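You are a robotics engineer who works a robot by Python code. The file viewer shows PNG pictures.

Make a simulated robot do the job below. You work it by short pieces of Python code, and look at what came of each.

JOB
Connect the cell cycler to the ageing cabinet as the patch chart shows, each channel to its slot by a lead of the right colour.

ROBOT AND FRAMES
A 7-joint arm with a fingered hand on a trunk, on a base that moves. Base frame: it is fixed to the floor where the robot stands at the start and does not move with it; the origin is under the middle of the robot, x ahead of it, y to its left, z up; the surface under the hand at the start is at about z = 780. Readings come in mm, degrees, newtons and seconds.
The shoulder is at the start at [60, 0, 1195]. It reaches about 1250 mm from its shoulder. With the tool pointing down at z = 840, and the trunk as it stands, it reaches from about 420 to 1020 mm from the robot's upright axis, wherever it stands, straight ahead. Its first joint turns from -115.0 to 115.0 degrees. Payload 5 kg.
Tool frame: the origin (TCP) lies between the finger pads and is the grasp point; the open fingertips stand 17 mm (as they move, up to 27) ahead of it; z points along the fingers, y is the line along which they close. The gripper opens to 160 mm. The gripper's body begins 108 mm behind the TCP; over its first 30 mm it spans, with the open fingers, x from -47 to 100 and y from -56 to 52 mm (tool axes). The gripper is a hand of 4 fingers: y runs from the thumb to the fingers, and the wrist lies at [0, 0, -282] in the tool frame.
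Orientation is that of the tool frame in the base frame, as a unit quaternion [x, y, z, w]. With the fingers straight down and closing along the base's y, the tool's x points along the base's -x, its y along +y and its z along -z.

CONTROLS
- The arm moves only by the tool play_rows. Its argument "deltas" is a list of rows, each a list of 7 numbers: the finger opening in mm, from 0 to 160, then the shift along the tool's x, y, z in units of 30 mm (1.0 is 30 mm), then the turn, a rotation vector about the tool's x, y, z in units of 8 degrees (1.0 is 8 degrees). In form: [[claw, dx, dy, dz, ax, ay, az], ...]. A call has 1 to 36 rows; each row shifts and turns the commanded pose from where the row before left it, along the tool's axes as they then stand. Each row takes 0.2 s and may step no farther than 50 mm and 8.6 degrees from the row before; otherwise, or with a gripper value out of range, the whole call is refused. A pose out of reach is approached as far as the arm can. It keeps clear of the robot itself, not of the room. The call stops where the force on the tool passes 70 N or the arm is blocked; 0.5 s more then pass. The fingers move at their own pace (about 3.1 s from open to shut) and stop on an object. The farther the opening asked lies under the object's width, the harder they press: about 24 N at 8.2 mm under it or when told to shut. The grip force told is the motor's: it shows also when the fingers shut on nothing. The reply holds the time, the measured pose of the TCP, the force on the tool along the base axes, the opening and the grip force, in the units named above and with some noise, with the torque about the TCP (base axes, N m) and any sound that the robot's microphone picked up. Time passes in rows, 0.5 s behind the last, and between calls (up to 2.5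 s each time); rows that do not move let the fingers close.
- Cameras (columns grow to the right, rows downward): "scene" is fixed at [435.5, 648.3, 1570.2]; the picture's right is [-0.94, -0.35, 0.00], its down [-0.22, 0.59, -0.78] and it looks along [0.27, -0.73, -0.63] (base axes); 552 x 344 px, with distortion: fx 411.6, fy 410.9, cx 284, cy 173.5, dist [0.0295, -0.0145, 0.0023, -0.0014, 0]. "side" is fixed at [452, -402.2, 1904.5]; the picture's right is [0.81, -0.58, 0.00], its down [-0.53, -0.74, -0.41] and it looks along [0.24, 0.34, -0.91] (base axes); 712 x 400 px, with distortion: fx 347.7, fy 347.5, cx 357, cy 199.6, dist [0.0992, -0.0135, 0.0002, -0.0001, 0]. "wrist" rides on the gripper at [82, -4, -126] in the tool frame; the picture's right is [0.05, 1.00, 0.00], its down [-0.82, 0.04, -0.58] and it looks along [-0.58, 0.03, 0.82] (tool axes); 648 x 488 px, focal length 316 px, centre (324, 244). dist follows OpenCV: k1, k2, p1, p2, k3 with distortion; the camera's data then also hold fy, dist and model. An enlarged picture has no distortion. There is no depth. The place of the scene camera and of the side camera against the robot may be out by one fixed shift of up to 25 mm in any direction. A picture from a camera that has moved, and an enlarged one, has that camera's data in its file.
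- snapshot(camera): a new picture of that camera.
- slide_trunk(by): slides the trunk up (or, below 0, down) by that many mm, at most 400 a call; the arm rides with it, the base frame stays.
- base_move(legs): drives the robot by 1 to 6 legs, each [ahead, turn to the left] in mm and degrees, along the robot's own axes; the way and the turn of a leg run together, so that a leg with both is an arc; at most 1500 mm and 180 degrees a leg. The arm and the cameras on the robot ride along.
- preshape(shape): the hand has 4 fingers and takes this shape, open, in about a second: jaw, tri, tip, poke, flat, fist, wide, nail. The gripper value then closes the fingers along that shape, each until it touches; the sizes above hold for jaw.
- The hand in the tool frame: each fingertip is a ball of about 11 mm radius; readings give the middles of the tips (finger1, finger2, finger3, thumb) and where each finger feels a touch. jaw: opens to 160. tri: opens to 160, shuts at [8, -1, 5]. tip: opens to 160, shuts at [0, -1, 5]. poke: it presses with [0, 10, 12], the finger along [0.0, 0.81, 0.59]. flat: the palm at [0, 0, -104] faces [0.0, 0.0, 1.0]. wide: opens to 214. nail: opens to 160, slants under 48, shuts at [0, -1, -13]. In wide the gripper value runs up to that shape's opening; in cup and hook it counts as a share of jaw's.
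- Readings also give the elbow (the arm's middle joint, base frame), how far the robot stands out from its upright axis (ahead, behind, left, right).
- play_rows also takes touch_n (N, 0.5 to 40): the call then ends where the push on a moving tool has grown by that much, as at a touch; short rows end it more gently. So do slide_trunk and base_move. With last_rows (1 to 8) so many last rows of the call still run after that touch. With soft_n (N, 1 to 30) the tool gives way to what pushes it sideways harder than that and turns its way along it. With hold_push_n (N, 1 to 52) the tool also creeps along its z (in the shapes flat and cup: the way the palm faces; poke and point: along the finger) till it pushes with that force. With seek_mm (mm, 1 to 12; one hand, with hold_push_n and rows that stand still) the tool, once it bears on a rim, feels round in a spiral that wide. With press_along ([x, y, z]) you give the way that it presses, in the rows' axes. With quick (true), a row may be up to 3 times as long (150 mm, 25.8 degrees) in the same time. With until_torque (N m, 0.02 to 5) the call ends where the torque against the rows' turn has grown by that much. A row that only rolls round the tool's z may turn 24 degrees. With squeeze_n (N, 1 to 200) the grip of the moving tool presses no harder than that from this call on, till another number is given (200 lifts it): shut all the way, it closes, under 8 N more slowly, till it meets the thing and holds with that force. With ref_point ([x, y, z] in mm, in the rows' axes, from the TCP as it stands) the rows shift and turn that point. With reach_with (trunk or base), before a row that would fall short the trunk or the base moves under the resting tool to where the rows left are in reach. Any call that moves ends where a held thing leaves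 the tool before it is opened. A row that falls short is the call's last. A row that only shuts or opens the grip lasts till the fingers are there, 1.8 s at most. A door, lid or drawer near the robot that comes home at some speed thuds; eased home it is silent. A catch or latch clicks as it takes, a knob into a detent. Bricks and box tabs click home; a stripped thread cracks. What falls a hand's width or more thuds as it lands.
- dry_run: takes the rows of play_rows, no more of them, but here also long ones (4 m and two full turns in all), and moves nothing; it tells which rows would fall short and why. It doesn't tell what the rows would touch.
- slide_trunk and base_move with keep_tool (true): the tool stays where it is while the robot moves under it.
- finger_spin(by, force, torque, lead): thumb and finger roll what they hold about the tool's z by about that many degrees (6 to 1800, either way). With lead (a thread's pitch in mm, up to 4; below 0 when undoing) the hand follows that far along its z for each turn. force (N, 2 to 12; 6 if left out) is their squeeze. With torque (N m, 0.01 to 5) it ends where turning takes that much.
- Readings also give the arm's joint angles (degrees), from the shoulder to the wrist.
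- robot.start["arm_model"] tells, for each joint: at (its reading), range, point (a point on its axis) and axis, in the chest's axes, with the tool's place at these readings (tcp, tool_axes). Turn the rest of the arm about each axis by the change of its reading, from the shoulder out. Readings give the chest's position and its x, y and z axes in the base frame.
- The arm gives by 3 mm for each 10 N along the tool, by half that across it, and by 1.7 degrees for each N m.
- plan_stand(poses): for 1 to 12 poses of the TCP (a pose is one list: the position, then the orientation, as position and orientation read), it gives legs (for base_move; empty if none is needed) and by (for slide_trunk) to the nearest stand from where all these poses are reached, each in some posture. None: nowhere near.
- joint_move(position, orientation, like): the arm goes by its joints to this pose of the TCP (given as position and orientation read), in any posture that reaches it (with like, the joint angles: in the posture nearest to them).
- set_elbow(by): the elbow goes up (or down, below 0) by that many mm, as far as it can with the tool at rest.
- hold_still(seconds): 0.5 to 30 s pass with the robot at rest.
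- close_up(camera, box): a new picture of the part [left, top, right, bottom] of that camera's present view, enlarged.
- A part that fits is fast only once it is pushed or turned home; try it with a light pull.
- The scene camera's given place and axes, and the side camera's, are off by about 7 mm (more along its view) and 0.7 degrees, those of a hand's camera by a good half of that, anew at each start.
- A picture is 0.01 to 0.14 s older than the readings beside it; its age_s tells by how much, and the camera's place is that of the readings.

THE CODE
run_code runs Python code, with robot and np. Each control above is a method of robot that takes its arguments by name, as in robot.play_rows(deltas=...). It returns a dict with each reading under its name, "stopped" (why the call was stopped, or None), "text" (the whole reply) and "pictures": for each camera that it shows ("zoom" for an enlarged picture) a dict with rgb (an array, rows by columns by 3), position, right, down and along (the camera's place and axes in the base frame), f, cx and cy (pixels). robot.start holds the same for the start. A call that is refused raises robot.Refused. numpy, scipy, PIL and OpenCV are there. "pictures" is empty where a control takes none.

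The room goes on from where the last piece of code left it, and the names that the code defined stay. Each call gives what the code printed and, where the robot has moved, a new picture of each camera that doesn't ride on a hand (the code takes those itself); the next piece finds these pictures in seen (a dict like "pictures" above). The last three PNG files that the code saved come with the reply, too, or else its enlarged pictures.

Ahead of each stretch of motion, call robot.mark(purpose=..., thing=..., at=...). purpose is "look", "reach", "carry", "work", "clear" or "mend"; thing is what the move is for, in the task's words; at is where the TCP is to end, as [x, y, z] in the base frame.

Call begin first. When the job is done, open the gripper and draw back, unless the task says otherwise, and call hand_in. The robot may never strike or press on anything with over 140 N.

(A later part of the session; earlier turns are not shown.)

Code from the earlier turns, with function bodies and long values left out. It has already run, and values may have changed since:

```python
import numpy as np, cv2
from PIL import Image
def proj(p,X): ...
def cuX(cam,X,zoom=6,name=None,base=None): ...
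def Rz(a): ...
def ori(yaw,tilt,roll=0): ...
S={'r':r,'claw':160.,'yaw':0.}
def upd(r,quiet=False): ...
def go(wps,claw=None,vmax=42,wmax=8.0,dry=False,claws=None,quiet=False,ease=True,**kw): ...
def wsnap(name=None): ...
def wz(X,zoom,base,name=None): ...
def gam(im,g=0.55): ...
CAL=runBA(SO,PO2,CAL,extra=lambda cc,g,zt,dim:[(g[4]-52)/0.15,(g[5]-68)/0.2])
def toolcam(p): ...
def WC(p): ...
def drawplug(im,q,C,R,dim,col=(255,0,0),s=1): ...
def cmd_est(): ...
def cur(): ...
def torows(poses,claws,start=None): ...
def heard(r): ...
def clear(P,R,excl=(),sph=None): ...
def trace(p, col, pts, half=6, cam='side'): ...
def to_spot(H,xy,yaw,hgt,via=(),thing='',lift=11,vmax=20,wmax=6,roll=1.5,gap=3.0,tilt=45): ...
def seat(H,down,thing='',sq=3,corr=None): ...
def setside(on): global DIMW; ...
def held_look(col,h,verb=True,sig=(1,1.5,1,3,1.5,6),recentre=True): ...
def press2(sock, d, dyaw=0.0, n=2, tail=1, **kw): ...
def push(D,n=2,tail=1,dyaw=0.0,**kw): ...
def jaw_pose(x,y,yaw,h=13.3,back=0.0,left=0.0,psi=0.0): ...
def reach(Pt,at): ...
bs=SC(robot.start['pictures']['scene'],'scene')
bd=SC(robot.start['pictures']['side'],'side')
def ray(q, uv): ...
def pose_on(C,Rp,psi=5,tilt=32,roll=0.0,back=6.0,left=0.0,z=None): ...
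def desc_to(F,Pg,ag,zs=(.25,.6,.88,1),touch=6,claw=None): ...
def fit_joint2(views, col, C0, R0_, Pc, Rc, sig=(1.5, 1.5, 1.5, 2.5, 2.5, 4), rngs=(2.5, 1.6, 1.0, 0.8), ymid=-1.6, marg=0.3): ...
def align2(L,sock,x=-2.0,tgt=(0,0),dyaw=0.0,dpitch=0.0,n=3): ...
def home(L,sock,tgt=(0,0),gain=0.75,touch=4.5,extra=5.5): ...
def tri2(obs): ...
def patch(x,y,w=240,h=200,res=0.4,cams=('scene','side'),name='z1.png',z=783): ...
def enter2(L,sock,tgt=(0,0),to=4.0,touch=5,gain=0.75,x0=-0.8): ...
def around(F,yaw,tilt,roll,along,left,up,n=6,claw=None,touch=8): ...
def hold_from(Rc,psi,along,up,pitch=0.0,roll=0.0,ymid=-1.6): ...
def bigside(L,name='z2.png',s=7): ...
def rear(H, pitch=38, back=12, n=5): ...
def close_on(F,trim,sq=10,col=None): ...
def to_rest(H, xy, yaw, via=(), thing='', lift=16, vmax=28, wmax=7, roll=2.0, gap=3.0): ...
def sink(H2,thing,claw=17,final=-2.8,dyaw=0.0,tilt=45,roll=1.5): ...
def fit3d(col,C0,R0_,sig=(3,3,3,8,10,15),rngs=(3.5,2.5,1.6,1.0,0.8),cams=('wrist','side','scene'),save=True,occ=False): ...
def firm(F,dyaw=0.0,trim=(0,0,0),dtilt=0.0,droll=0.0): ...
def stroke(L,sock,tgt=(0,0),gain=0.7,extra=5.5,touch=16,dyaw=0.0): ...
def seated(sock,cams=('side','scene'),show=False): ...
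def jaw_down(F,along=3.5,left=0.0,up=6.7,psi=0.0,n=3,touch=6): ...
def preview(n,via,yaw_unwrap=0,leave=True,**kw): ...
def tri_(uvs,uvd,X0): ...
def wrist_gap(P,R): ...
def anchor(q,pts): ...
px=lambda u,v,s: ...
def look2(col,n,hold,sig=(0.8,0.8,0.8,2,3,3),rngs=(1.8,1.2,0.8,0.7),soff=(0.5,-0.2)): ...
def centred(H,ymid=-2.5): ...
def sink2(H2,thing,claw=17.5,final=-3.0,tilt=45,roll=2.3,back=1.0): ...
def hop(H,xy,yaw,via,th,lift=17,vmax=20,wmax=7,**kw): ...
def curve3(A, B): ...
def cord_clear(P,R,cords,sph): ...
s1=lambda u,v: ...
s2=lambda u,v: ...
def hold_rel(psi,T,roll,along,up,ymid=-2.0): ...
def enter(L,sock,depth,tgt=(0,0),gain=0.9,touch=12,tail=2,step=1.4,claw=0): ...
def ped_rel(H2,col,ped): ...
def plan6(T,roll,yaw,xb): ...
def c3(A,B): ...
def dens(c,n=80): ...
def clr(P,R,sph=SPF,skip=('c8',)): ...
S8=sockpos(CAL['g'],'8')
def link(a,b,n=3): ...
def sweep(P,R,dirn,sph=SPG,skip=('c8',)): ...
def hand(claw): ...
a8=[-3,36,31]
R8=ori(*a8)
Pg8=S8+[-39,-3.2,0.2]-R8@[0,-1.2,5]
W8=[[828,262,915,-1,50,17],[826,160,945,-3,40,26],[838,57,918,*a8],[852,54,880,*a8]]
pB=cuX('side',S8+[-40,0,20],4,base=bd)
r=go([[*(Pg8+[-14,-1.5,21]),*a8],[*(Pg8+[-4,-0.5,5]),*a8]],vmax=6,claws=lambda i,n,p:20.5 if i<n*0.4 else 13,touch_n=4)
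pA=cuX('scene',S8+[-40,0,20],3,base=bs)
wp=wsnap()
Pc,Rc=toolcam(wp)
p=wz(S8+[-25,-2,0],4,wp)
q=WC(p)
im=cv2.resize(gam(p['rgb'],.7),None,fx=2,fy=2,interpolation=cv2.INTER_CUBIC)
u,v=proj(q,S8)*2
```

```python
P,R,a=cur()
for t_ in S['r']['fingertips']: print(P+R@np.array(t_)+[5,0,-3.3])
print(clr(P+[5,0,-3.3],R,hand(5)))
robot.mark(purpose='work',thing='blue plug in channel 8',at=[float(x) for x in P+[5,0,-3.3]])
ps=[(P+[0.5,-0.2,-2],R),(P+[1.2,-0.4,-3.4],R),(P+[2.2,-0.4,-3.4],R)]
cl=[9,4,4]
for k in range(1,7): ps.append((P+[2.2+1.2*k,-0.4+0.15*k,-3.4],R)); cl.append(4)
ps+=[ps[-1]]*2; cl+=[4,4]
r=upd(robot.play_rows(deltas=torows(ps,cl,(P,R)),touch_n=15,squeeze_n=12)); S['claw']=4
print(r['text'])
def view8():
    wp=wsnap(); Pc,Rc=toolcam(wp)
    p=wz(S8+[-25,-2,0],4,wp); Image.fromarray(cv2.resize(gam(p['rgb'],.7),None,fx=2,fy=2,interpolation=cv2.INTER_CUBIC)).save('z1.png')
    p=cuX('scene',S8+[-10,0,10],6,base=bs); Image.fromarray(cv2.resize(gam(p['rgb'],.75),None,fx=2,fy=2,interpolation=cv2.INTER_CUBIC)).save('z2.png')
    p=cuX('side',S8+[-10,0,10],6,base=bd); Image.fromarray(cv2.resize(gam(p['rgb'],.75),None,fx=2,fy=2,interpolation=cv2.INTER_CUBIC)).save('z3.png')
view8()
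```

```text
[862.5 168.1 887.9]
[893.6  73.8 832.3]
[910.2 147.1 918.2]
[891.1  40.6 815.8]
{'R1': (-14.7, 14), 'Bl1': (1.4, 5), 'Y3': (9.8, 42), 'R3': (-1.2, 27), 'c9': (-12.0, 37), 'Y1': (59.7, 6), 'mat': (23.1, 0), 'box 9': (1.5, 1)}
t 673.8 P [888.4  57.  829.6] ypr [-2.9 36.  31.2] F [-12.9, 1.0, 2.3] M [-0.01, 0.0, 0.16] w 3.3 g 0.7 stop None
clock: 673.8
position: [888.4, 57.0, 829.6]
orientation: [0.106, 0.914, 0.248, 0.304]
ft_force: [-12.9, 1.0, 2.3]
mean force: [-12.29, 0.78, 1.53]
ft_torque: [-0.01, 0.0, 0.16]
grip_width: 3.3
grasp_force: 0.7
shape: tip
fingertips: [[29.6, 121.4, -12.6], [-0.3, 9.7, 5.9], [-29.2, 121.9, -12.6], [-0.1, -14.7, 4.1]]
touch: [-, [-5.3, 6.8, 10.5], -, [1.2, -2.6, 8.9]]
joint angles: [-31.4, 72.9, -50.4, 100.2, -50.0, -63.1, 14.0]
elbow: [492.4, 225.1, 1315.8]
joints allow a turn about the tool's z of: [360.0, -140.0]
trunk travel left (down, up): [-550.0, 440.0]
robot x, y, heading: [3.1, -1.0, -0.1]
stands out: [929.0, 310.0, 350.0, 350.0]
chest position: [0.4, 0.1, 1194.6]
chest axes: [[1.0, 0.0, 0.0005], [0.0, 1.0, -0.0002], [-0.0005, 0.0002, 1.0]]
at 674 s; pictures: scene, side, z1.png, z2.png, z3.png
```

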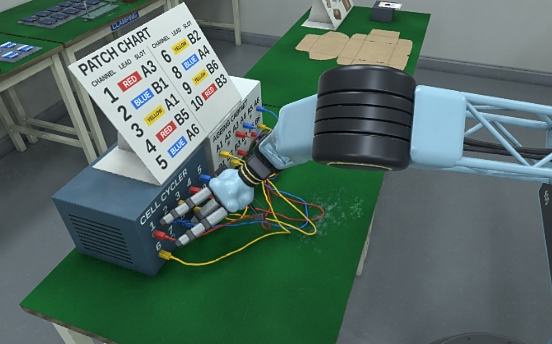

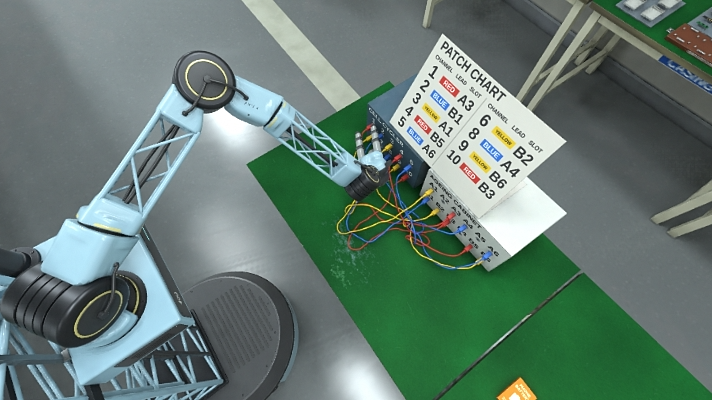

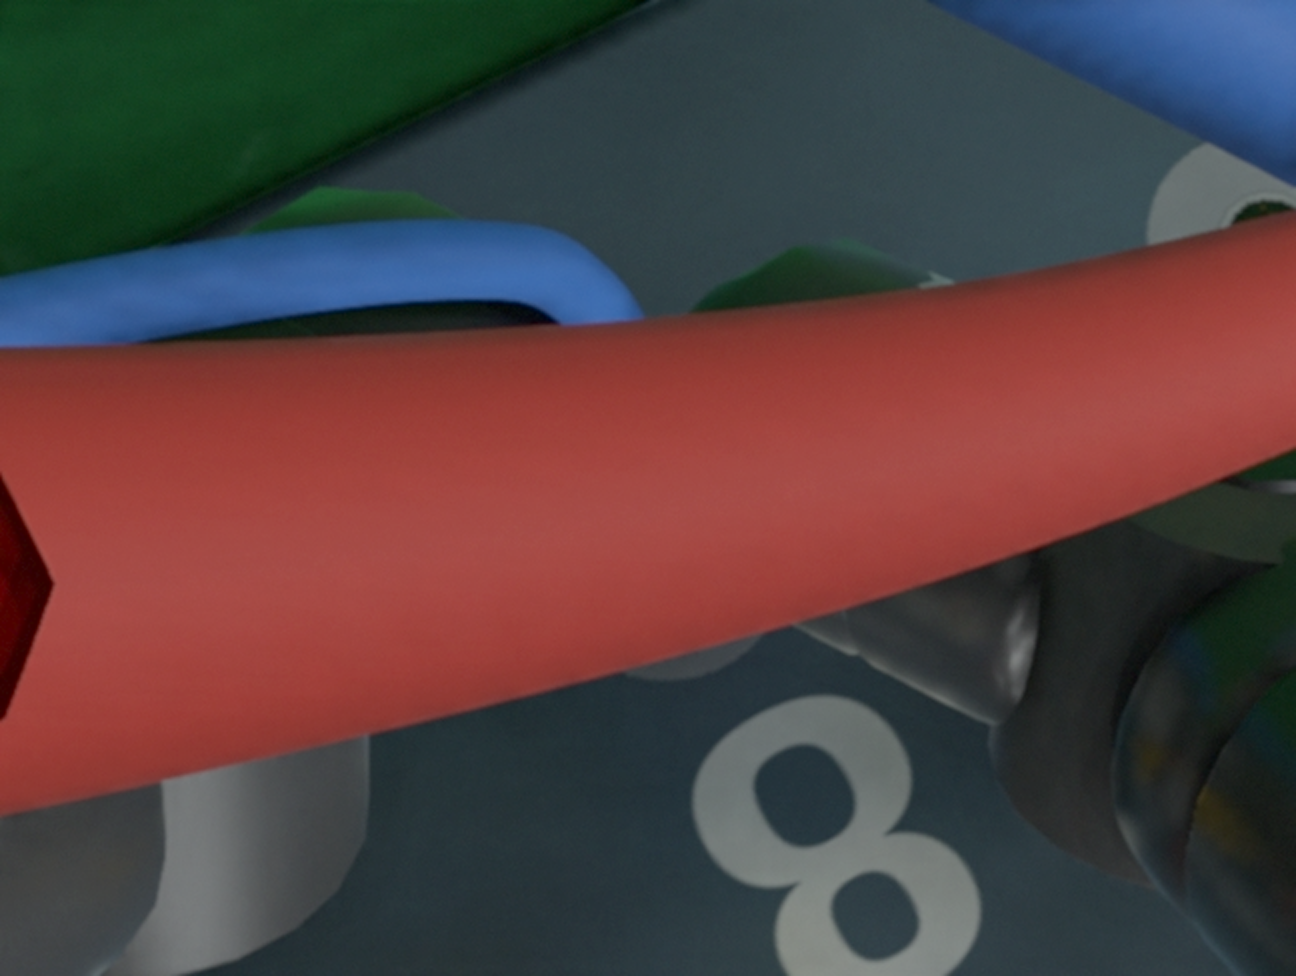

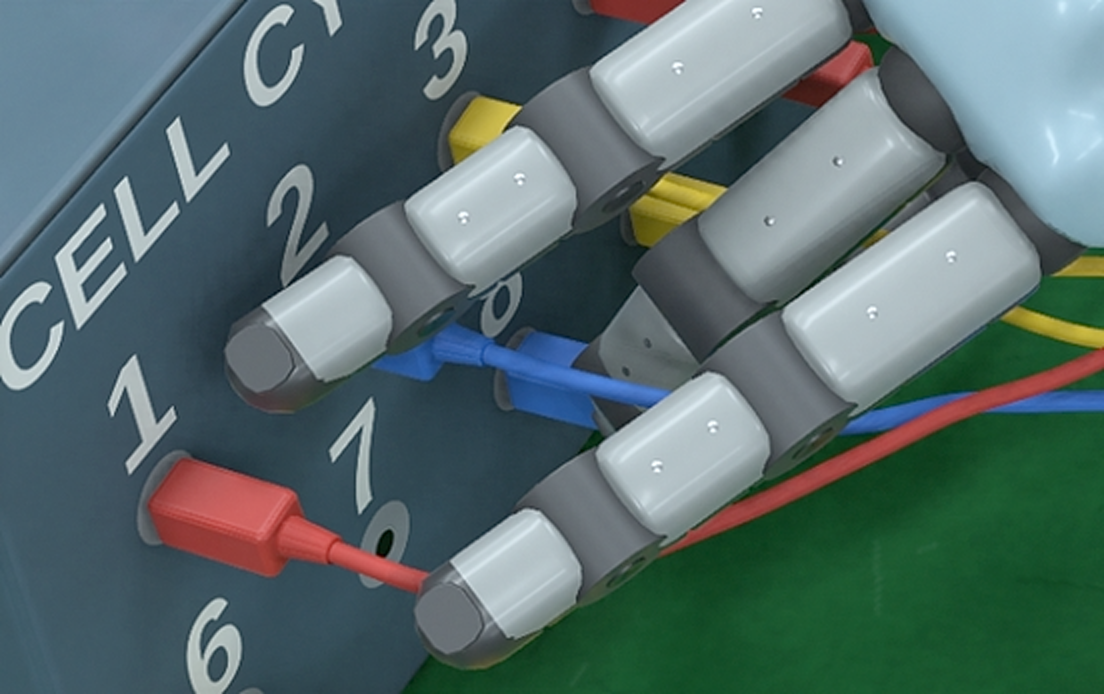

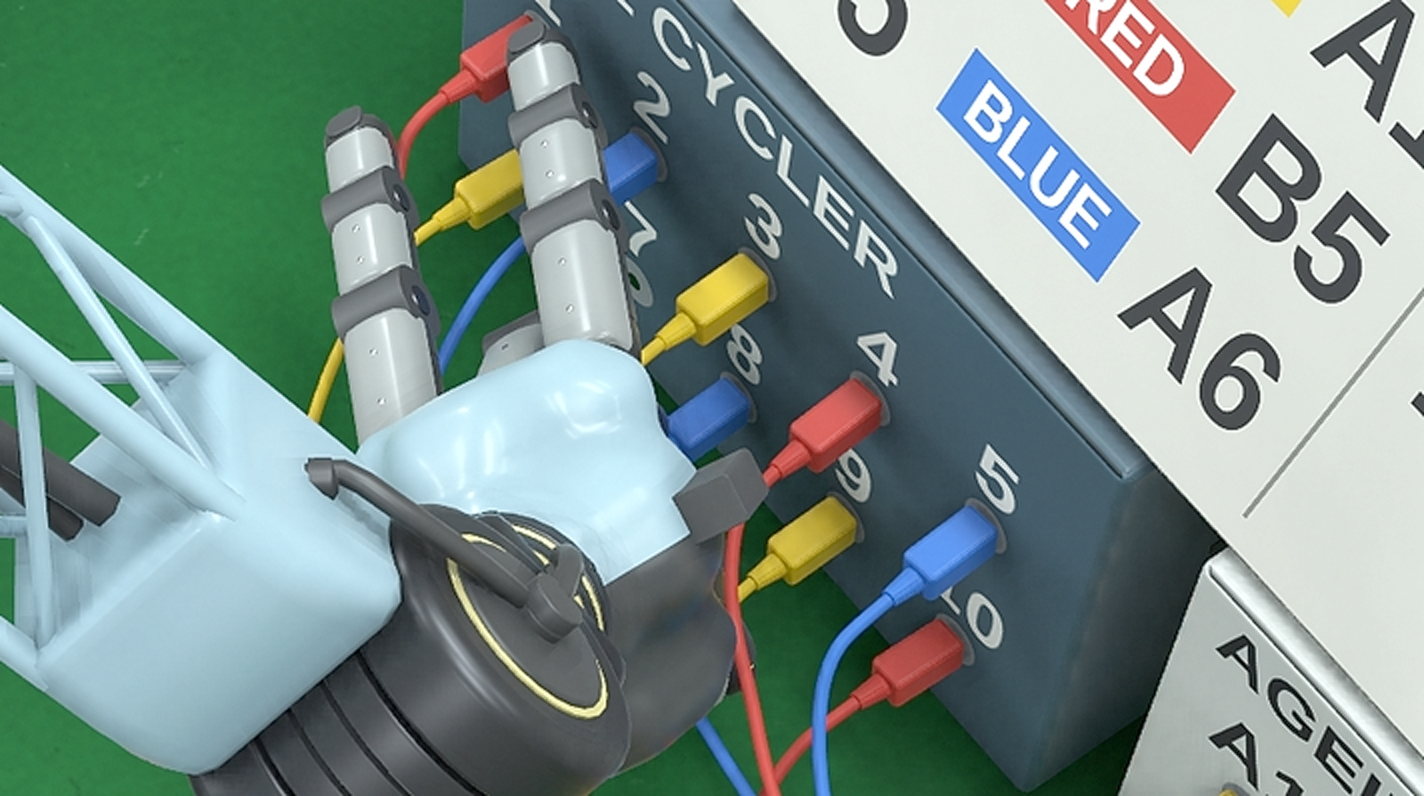

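```python
Image.fromarray(seated('8',show=True)).save('z1.png')
print(cmd_est()[0],cur()[0])
```

```text
8 face-socket [-0.4 -0.2  0.1] ypr [ 2.9 -0.7  2.5] edges [48, 38]
[891.   57.4 828.5] [891.   57.4 828.5]
at 674 s; pictures: z1.png
```

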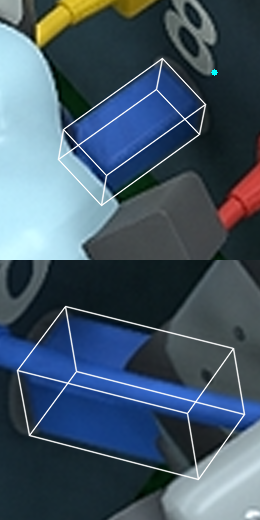

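```python
r=push([2.2,1.0,0],n=2,tail=2,touch_n=8)
print(r['text'])
Image.fromarray(seated('8',show=True)).save('z1.png')
```

```text
t 675.0 P [889.9  57.8 829.3] ypr [-3.  35.8 31.2] F [-15.8, 1.2, 2.2] M [0.01, 0.0, 0.19] w 3.3 g 0.6 stop None
[] [-14.78, 1.9, 1.62] [None, [-4.9, 6.3, 11.4], None, [1.8, -2.6, 7.7]]
clock: 675.0
position: [889.9, 57.8, 829.3]
orientation: [0.107, 0.914, 0.248, 0.303]
ft_force: [-15.8, 1.2, 2.2]
mean force: [-14.78, 1.9, 1.62]
ft_torque: [0.01, 0.0, 0.19]
grip_width: 3.3
grasp_force: 0.6
shape: tip
fingertips: [[29.6, 121.4, -12.6], [-0.1, 10.2, 5.0], [-30.5, 118.5, -9.2], [-0.1, -14.7, 4.1]]
touch: [-, [-4.9, 6.3, 11.4], -, [1.8, -2.6, 7.7]]
joint angles: [-31.5, 72.8, -50.3, 100.0, -50.2, -62.9, 14.3]
elbow: [489.6, 223.3, 1316.9]
joints allow a turn about the tool's z of: [360.0, -140.0]
trunk travel left (down, up): [-550.0, 440.0]
robot x, y, heading: [3.1, -1.0, -0.1]
stands out: [931.0, 310.0, 350.0, 350.0]
chest position: [0.2, 0.1, 1194.6]
chest axes: [[1.0, 0.0001, 0.0007], [-0.0001, 1.0, -0.0002], [-0.0007, 0.0002, 1.0]]
8 face-socket [-0.3 -0.   0.2] ypr [ 0.4 -0.   2.9] edges [47, 36]
at 675 s; pictures: scene, side, z1.png
```

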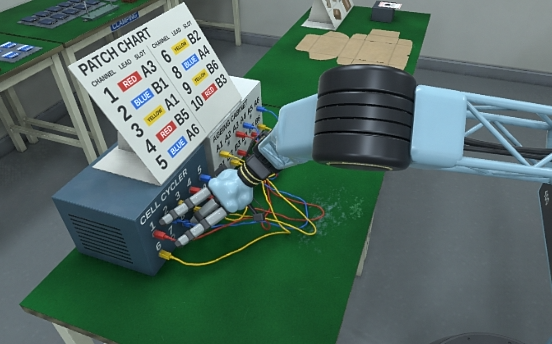

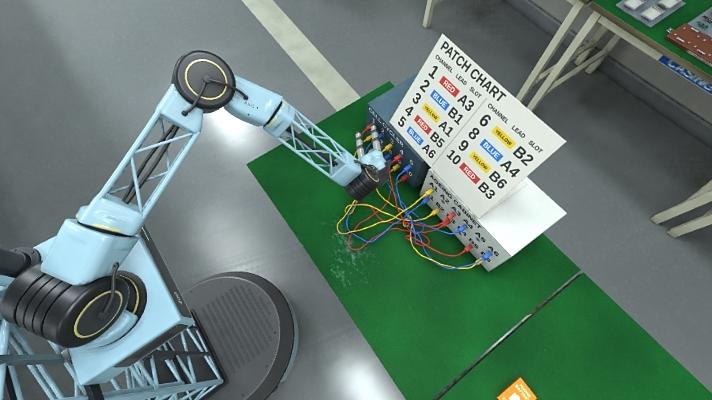

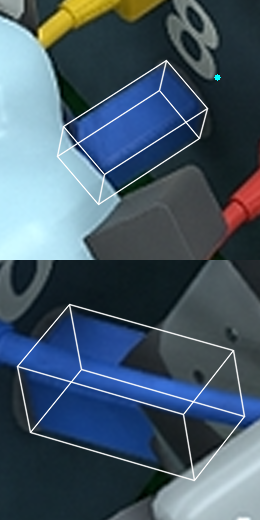

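```python
robot.mark(purpose='clear',thing='blue plug in channel 8',at=[838.,57.,918.])
P,R,a=cur()
ps=[(P+[-4,-0.5,0.3],R),(P+[-8,-1.2,1.5],R),(P+[-11.5,-1.8,5],R)]
r=upd(robot.play_rows(deltas=torows(ps,[6,12,16],(P,R)))); S['claw']=16
r=go([[*(Pg8+[-14,-1.5,21]),*a8],[852,54,880,*a8],[842,55,905,*a8]],vmax=6,claws=lambda i,n,p:20 if i<2 else 26,touch_n=4)
wp=wsnap(); Image.fromarray(cv2.resize(gam(wp['rgb'],.75),None,fx=2,fy=2,interpolation=cv2.INTER_CUBIC)).save('z3.png')
pA=cuX('scene',S8+[-80,0,40],3,base=bs); Image.fromarray(cv2.resize(gam(pA['rgb'],.75),None,fx=2,fy=2,interpolation=cv2.INTER_CUBIC)).save('z2.png')
```

```text
t 676.2 P [884.4  57.1 834.2] ypr [-3.2 36.2 31.2] F [-0.6, 1.5, 0.4] M [-0.06, -0.02, 0.04] w 17.4 g 0.1 stop None
t 680.1 P [841.5  54.1 901.5] ypr [-2.8 36.  30.6] F [1.0, 1.4, 0.1] M [0.04, -0.04, -0.02] w 23.9 g 0.0 stop None
at 680 s; pictures: scene, side, z3.png, z2.png
```

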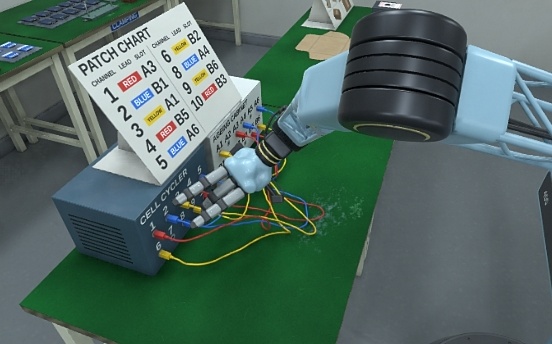

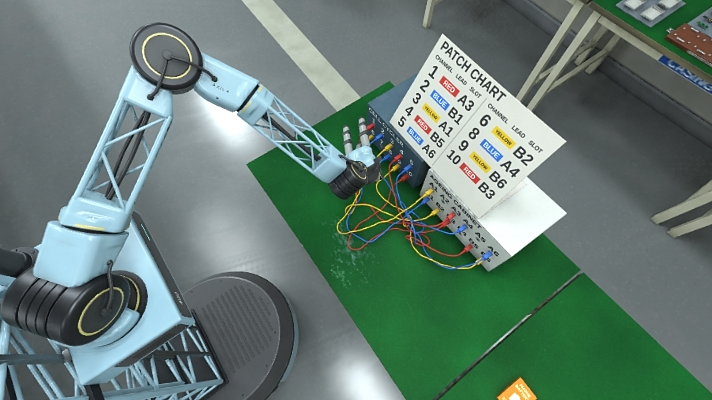

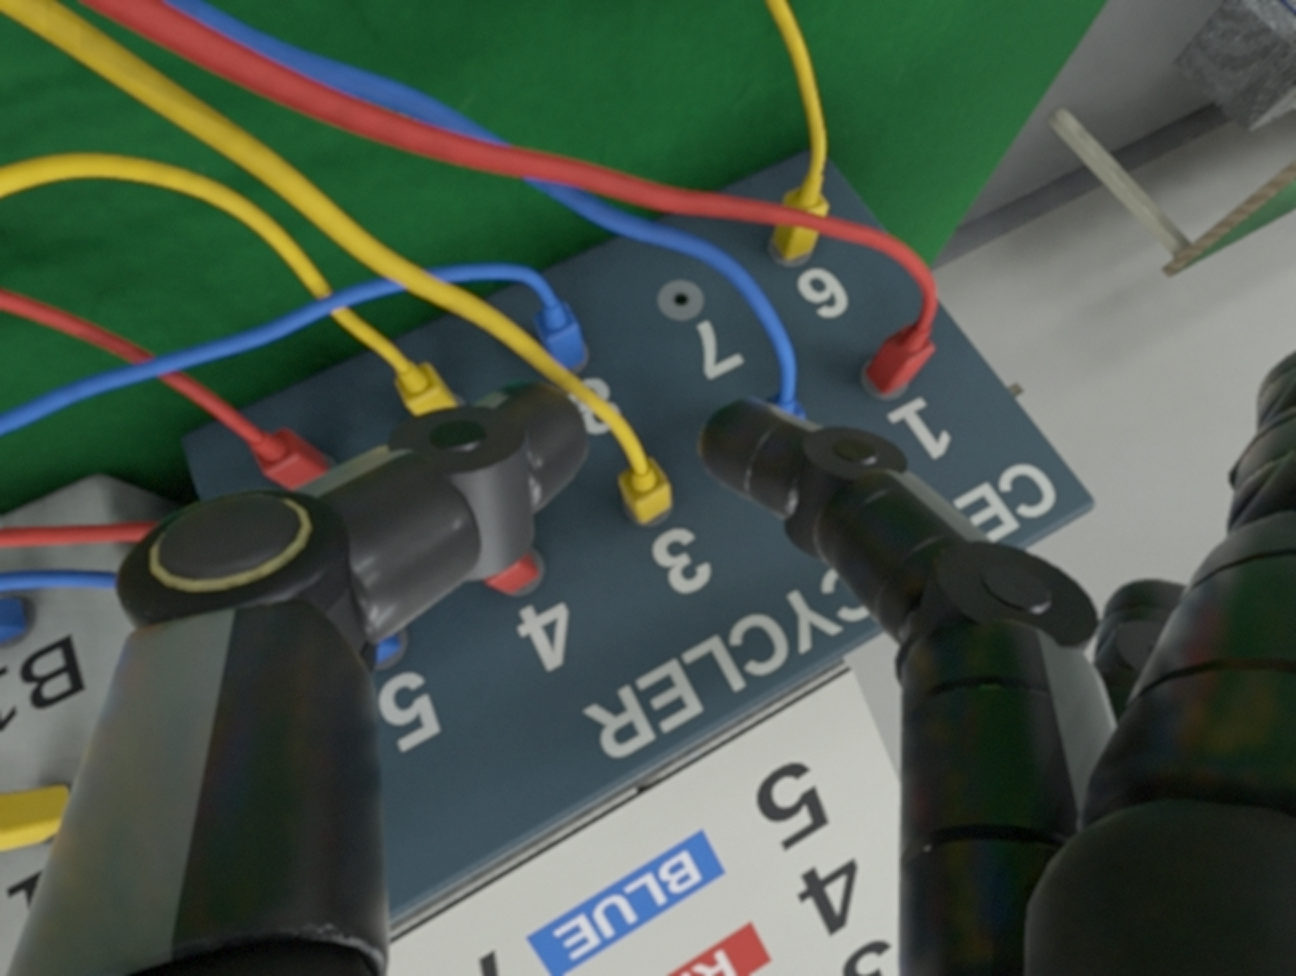

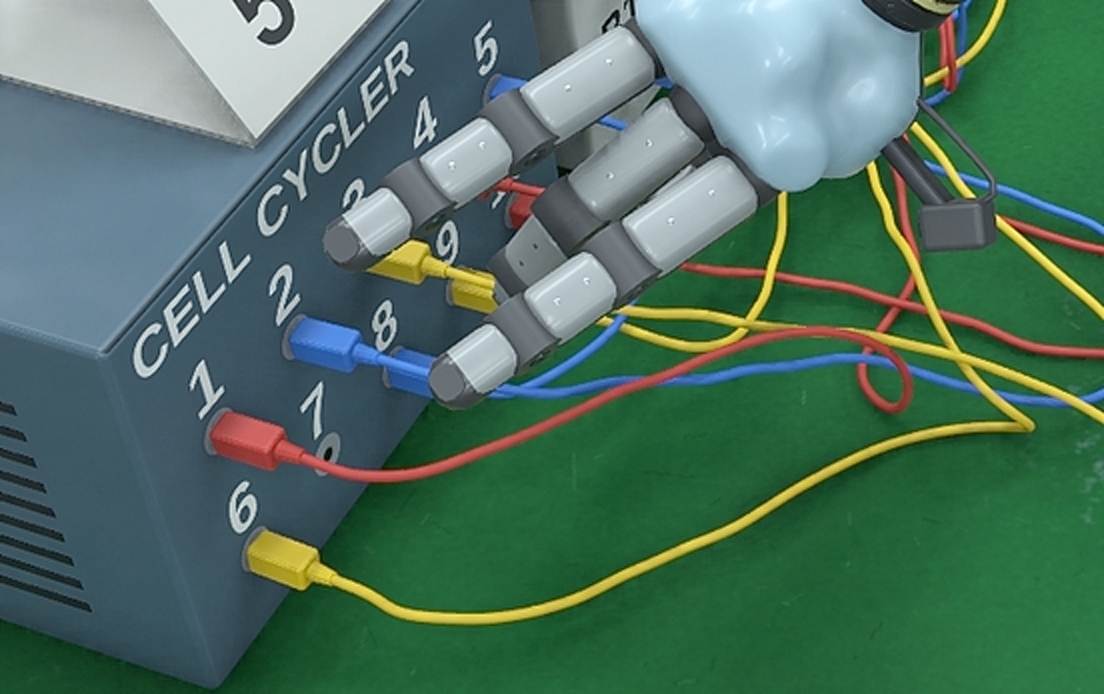

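```python
robot.mark(purpose='clear',thing='leads and cell cycler',at=[720.,220.,1010.])
W=[[815,65,960,-3,36,27],[720,220,1010,0,40,10]]
print(go(W,dry=True))
r=go(W,claws=lambda i,n,p:26 if i<2 else 90)
ims=[seated(s) for s in ['1','2','3','4','5','6','8','9','10']]
Image.fromarray(np.hstack(ims)).resize((1755,390)).save('z1.png')
ims=[seated(s) for s in ['A1','A3','A4','A6','B1','B2','B3','B5','B6']]
Image.fromarray(np.hstack(ims)).resize((1755,390)).save('z2.png')
p=cuX('side',np.array([880,-130,860.]),2,base=bd); Image.fromarray(cv2.resize(gam(p['rgb'],.8),None,fx=2,fy=2,interpolation=cv2.INTER_CUBIC)).save('z3.png')
```

```text
('every row is in reach\nfingertips at the last pose, as now bent (base frame): [[689.0, 345.0, 1027.0], [725.0, 244.0, 1012.0], [735.0, 337.0, 1064.0], [724.0, 196.0, 1004.0]]', 8)
t 682.2 P [ 720.   218.2 1013.2] ypr [-0.4 39.9 10.1] F [-0.4, -0.5, -0.5] M [0.0, -0.02, 0.01] w 89.1 g 0.1 stop None
1 face-socket [-0.3  0.  -0. ] ypr [-0.2 -0.2 -5.5] edges [57, 57]
2 face-socket [-0.8 -0.   0. ] ypr [2.2 0.1 1.7] edges [56, 57]
3 face-socket [-0.4 -0.  -0.1] ypr [ 2.6 -1.3  3. ] edges [54, 56]
4 face-socket [-0.5 -0.1 -0. ] ypr [ 4.4 -1.2  0.3] edges [55, 56]
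5 face-socket [-0.7 -0.1  0. ] ypr [ 3.3 -0.9  0.5] edges [55, 56]
6 face-socket [-0.3  0.5 -0.2] ypr [-1.5 -1.1  7.5] edges [56, 58]
8 face-socket [-0.1  0.   0.1] ypr [0.7 0.  2.1] edges [54, 57]
9 face-socket [-0.2  0.  -0. ] ypr [ 1.9 -1.5  3.2] edges [56, 54]
10 face-socket [-1.   0.1  0.4] ypr [-1.3 -0.5 -3.1] edges [55, 40]
A1 face-socket [-0.3 -0.  -0.3] ypr [ 1.  -2.1  1.6] edges [55, 56]
A3 face-socket [-0.6 -0.  -0.1] ypr [ 1.6 -1.5  0.2] edges [52, 56]
A4 face-socket [-1.   0.2 -0. ] ypr [-2.7 -1.3  0.1] edges [53, 57]
A6 face-socket [-0.4  0.2 -0.1] ypr [ 0.7 -1.3 -2.7] edges [54, 57]
B1 face-socket [-0.6 -0.1  0.2] ypr [2.1 1.1 5.4] edges [54, 57]
B2 face-socket [-0.8  0.2  0.1] ypr [-0.7  1.3  4. ] edges [54, 57]
B3 face-socket [-1.   1.5  1. ] ypr [ -1.3  -1.5 -18.9] edges [47, 56]
B5 face-socket [-0.5  0.2  0.2] ypr [ 0.6 -1.4  0. ] edges [53, 46]
B6 face-socket [-0.3  0.3 -0. ] ypr [-0.9 -0.8 -0.4] edges [54, 56]
at 682 s; pictures: scene, side, z1.png, z2.png, z3.png
```

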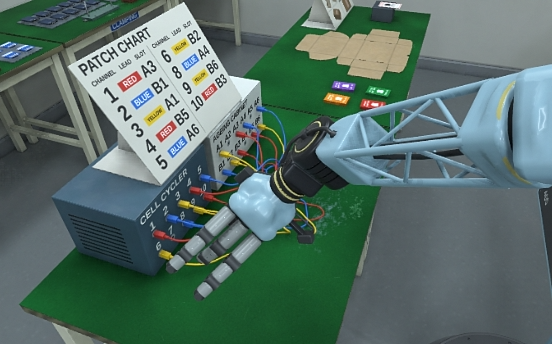

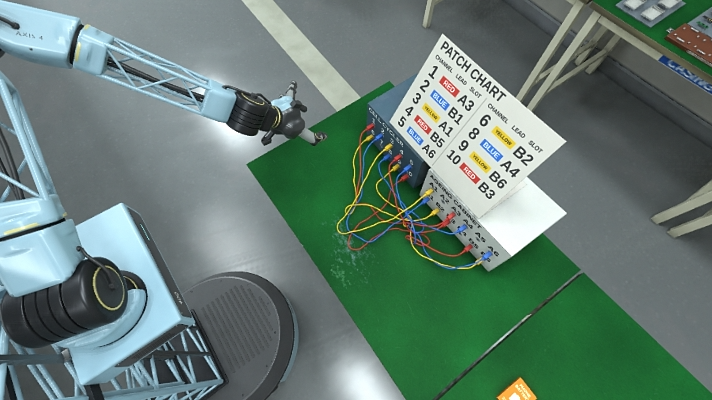

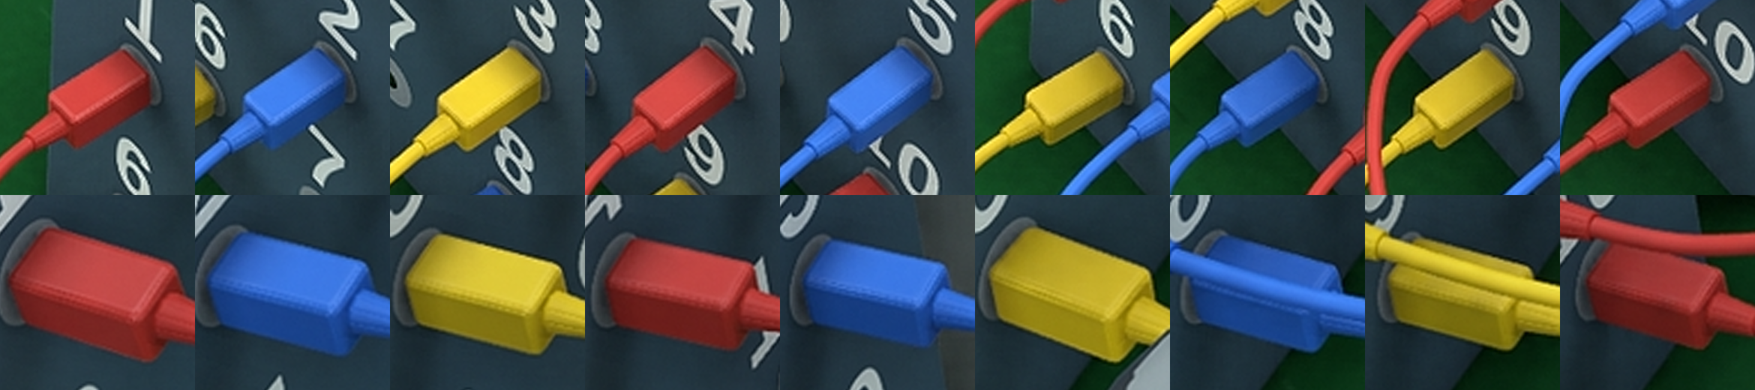

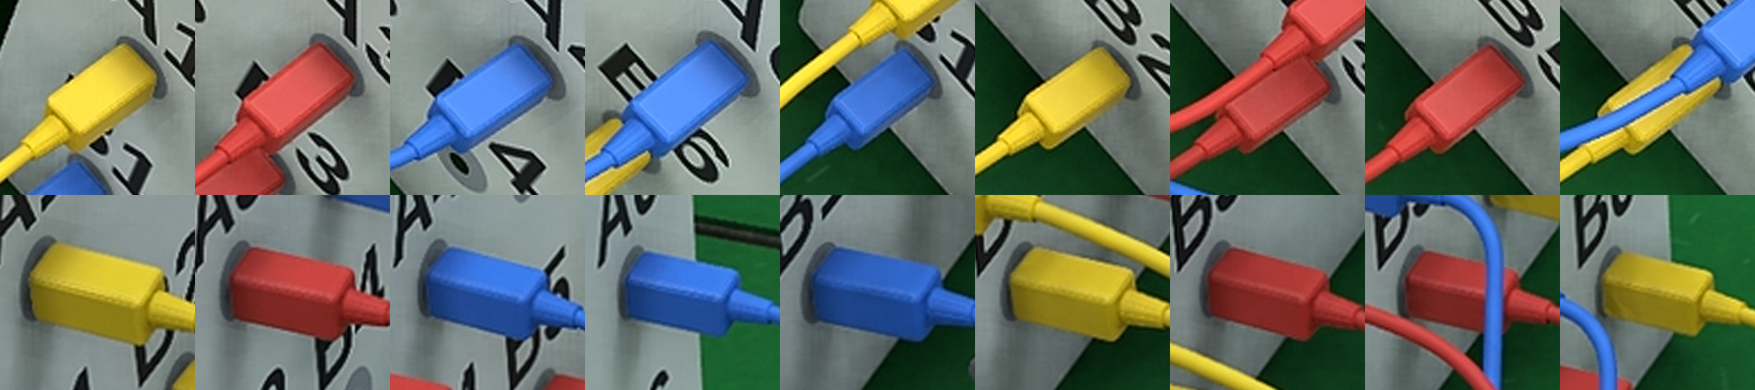

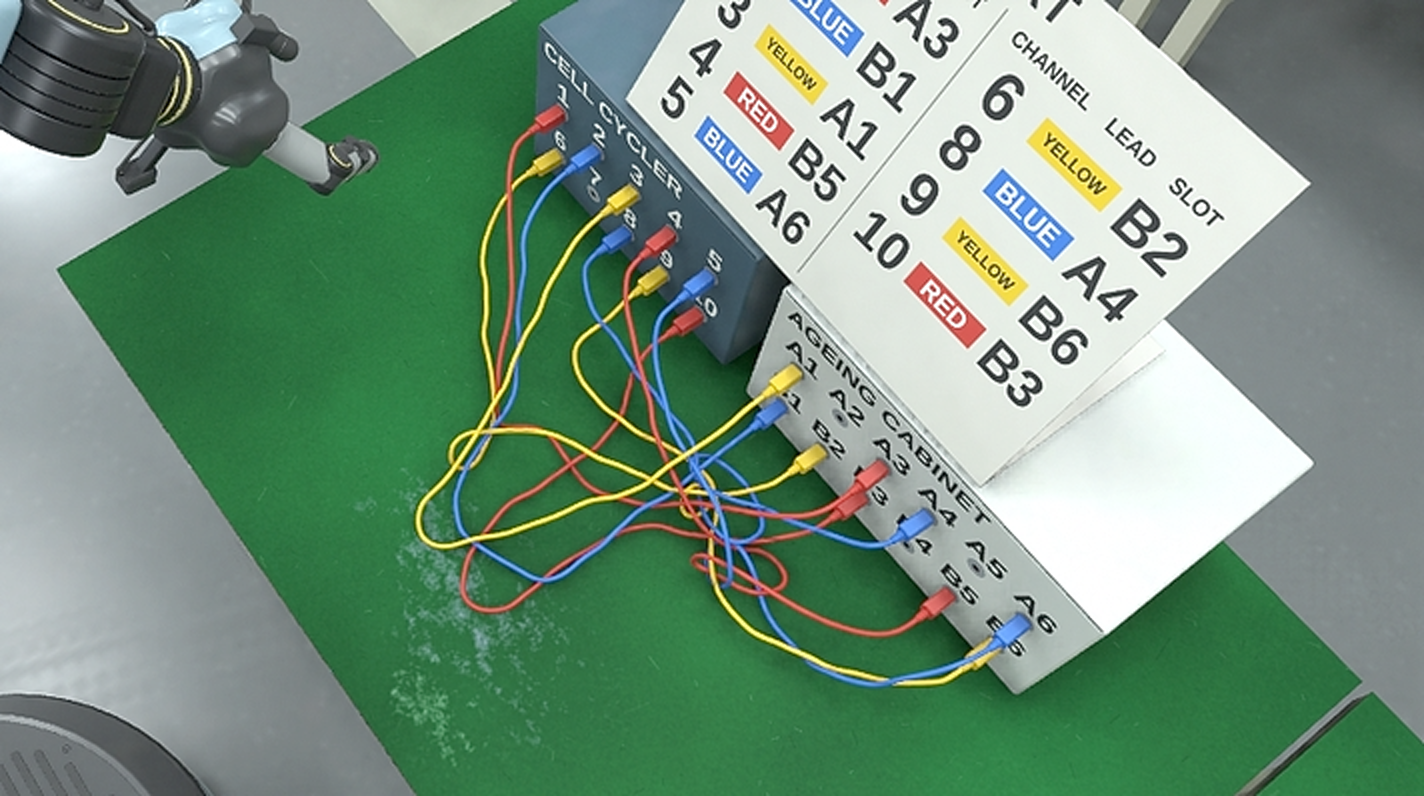

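```python
im=seated('B3',cams=('scene',),show=True); im2=seated('B3',cams=('scene',)); Image.fromarray(np.hstack([im,im2])).resize((1040,520)).save('z1.png')
```

```text
B3 face-socket [-0.3 -0.3 -0.5] ypr [-2.7 -0.2  5.5] edges [57]
B3 face-socket [-0.2 -0.2 -0.5] ypr [-2.3 -0.4  4.9] edges [57]
at 682 s; pictures: z1.png
```

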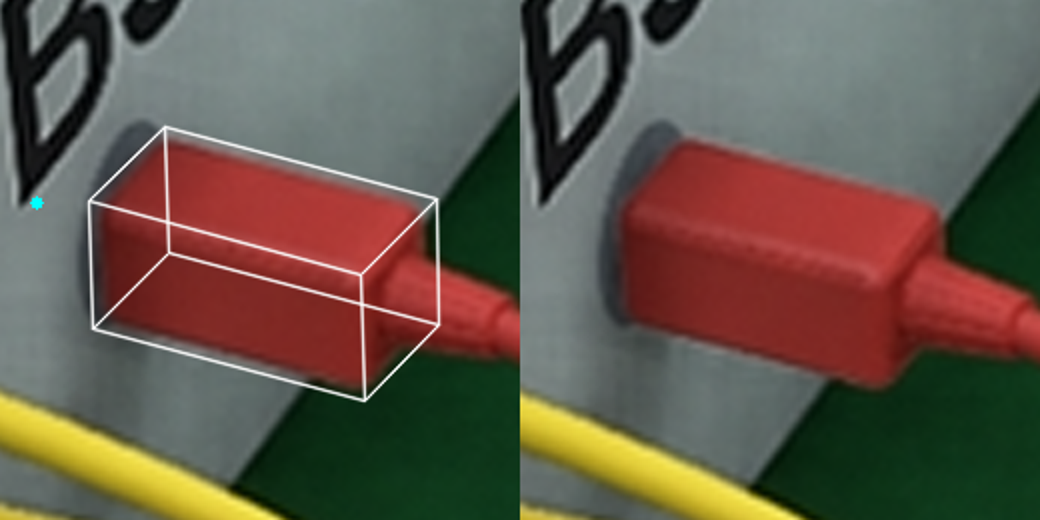

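Request:
hand_in()

```text
Handed in.
```

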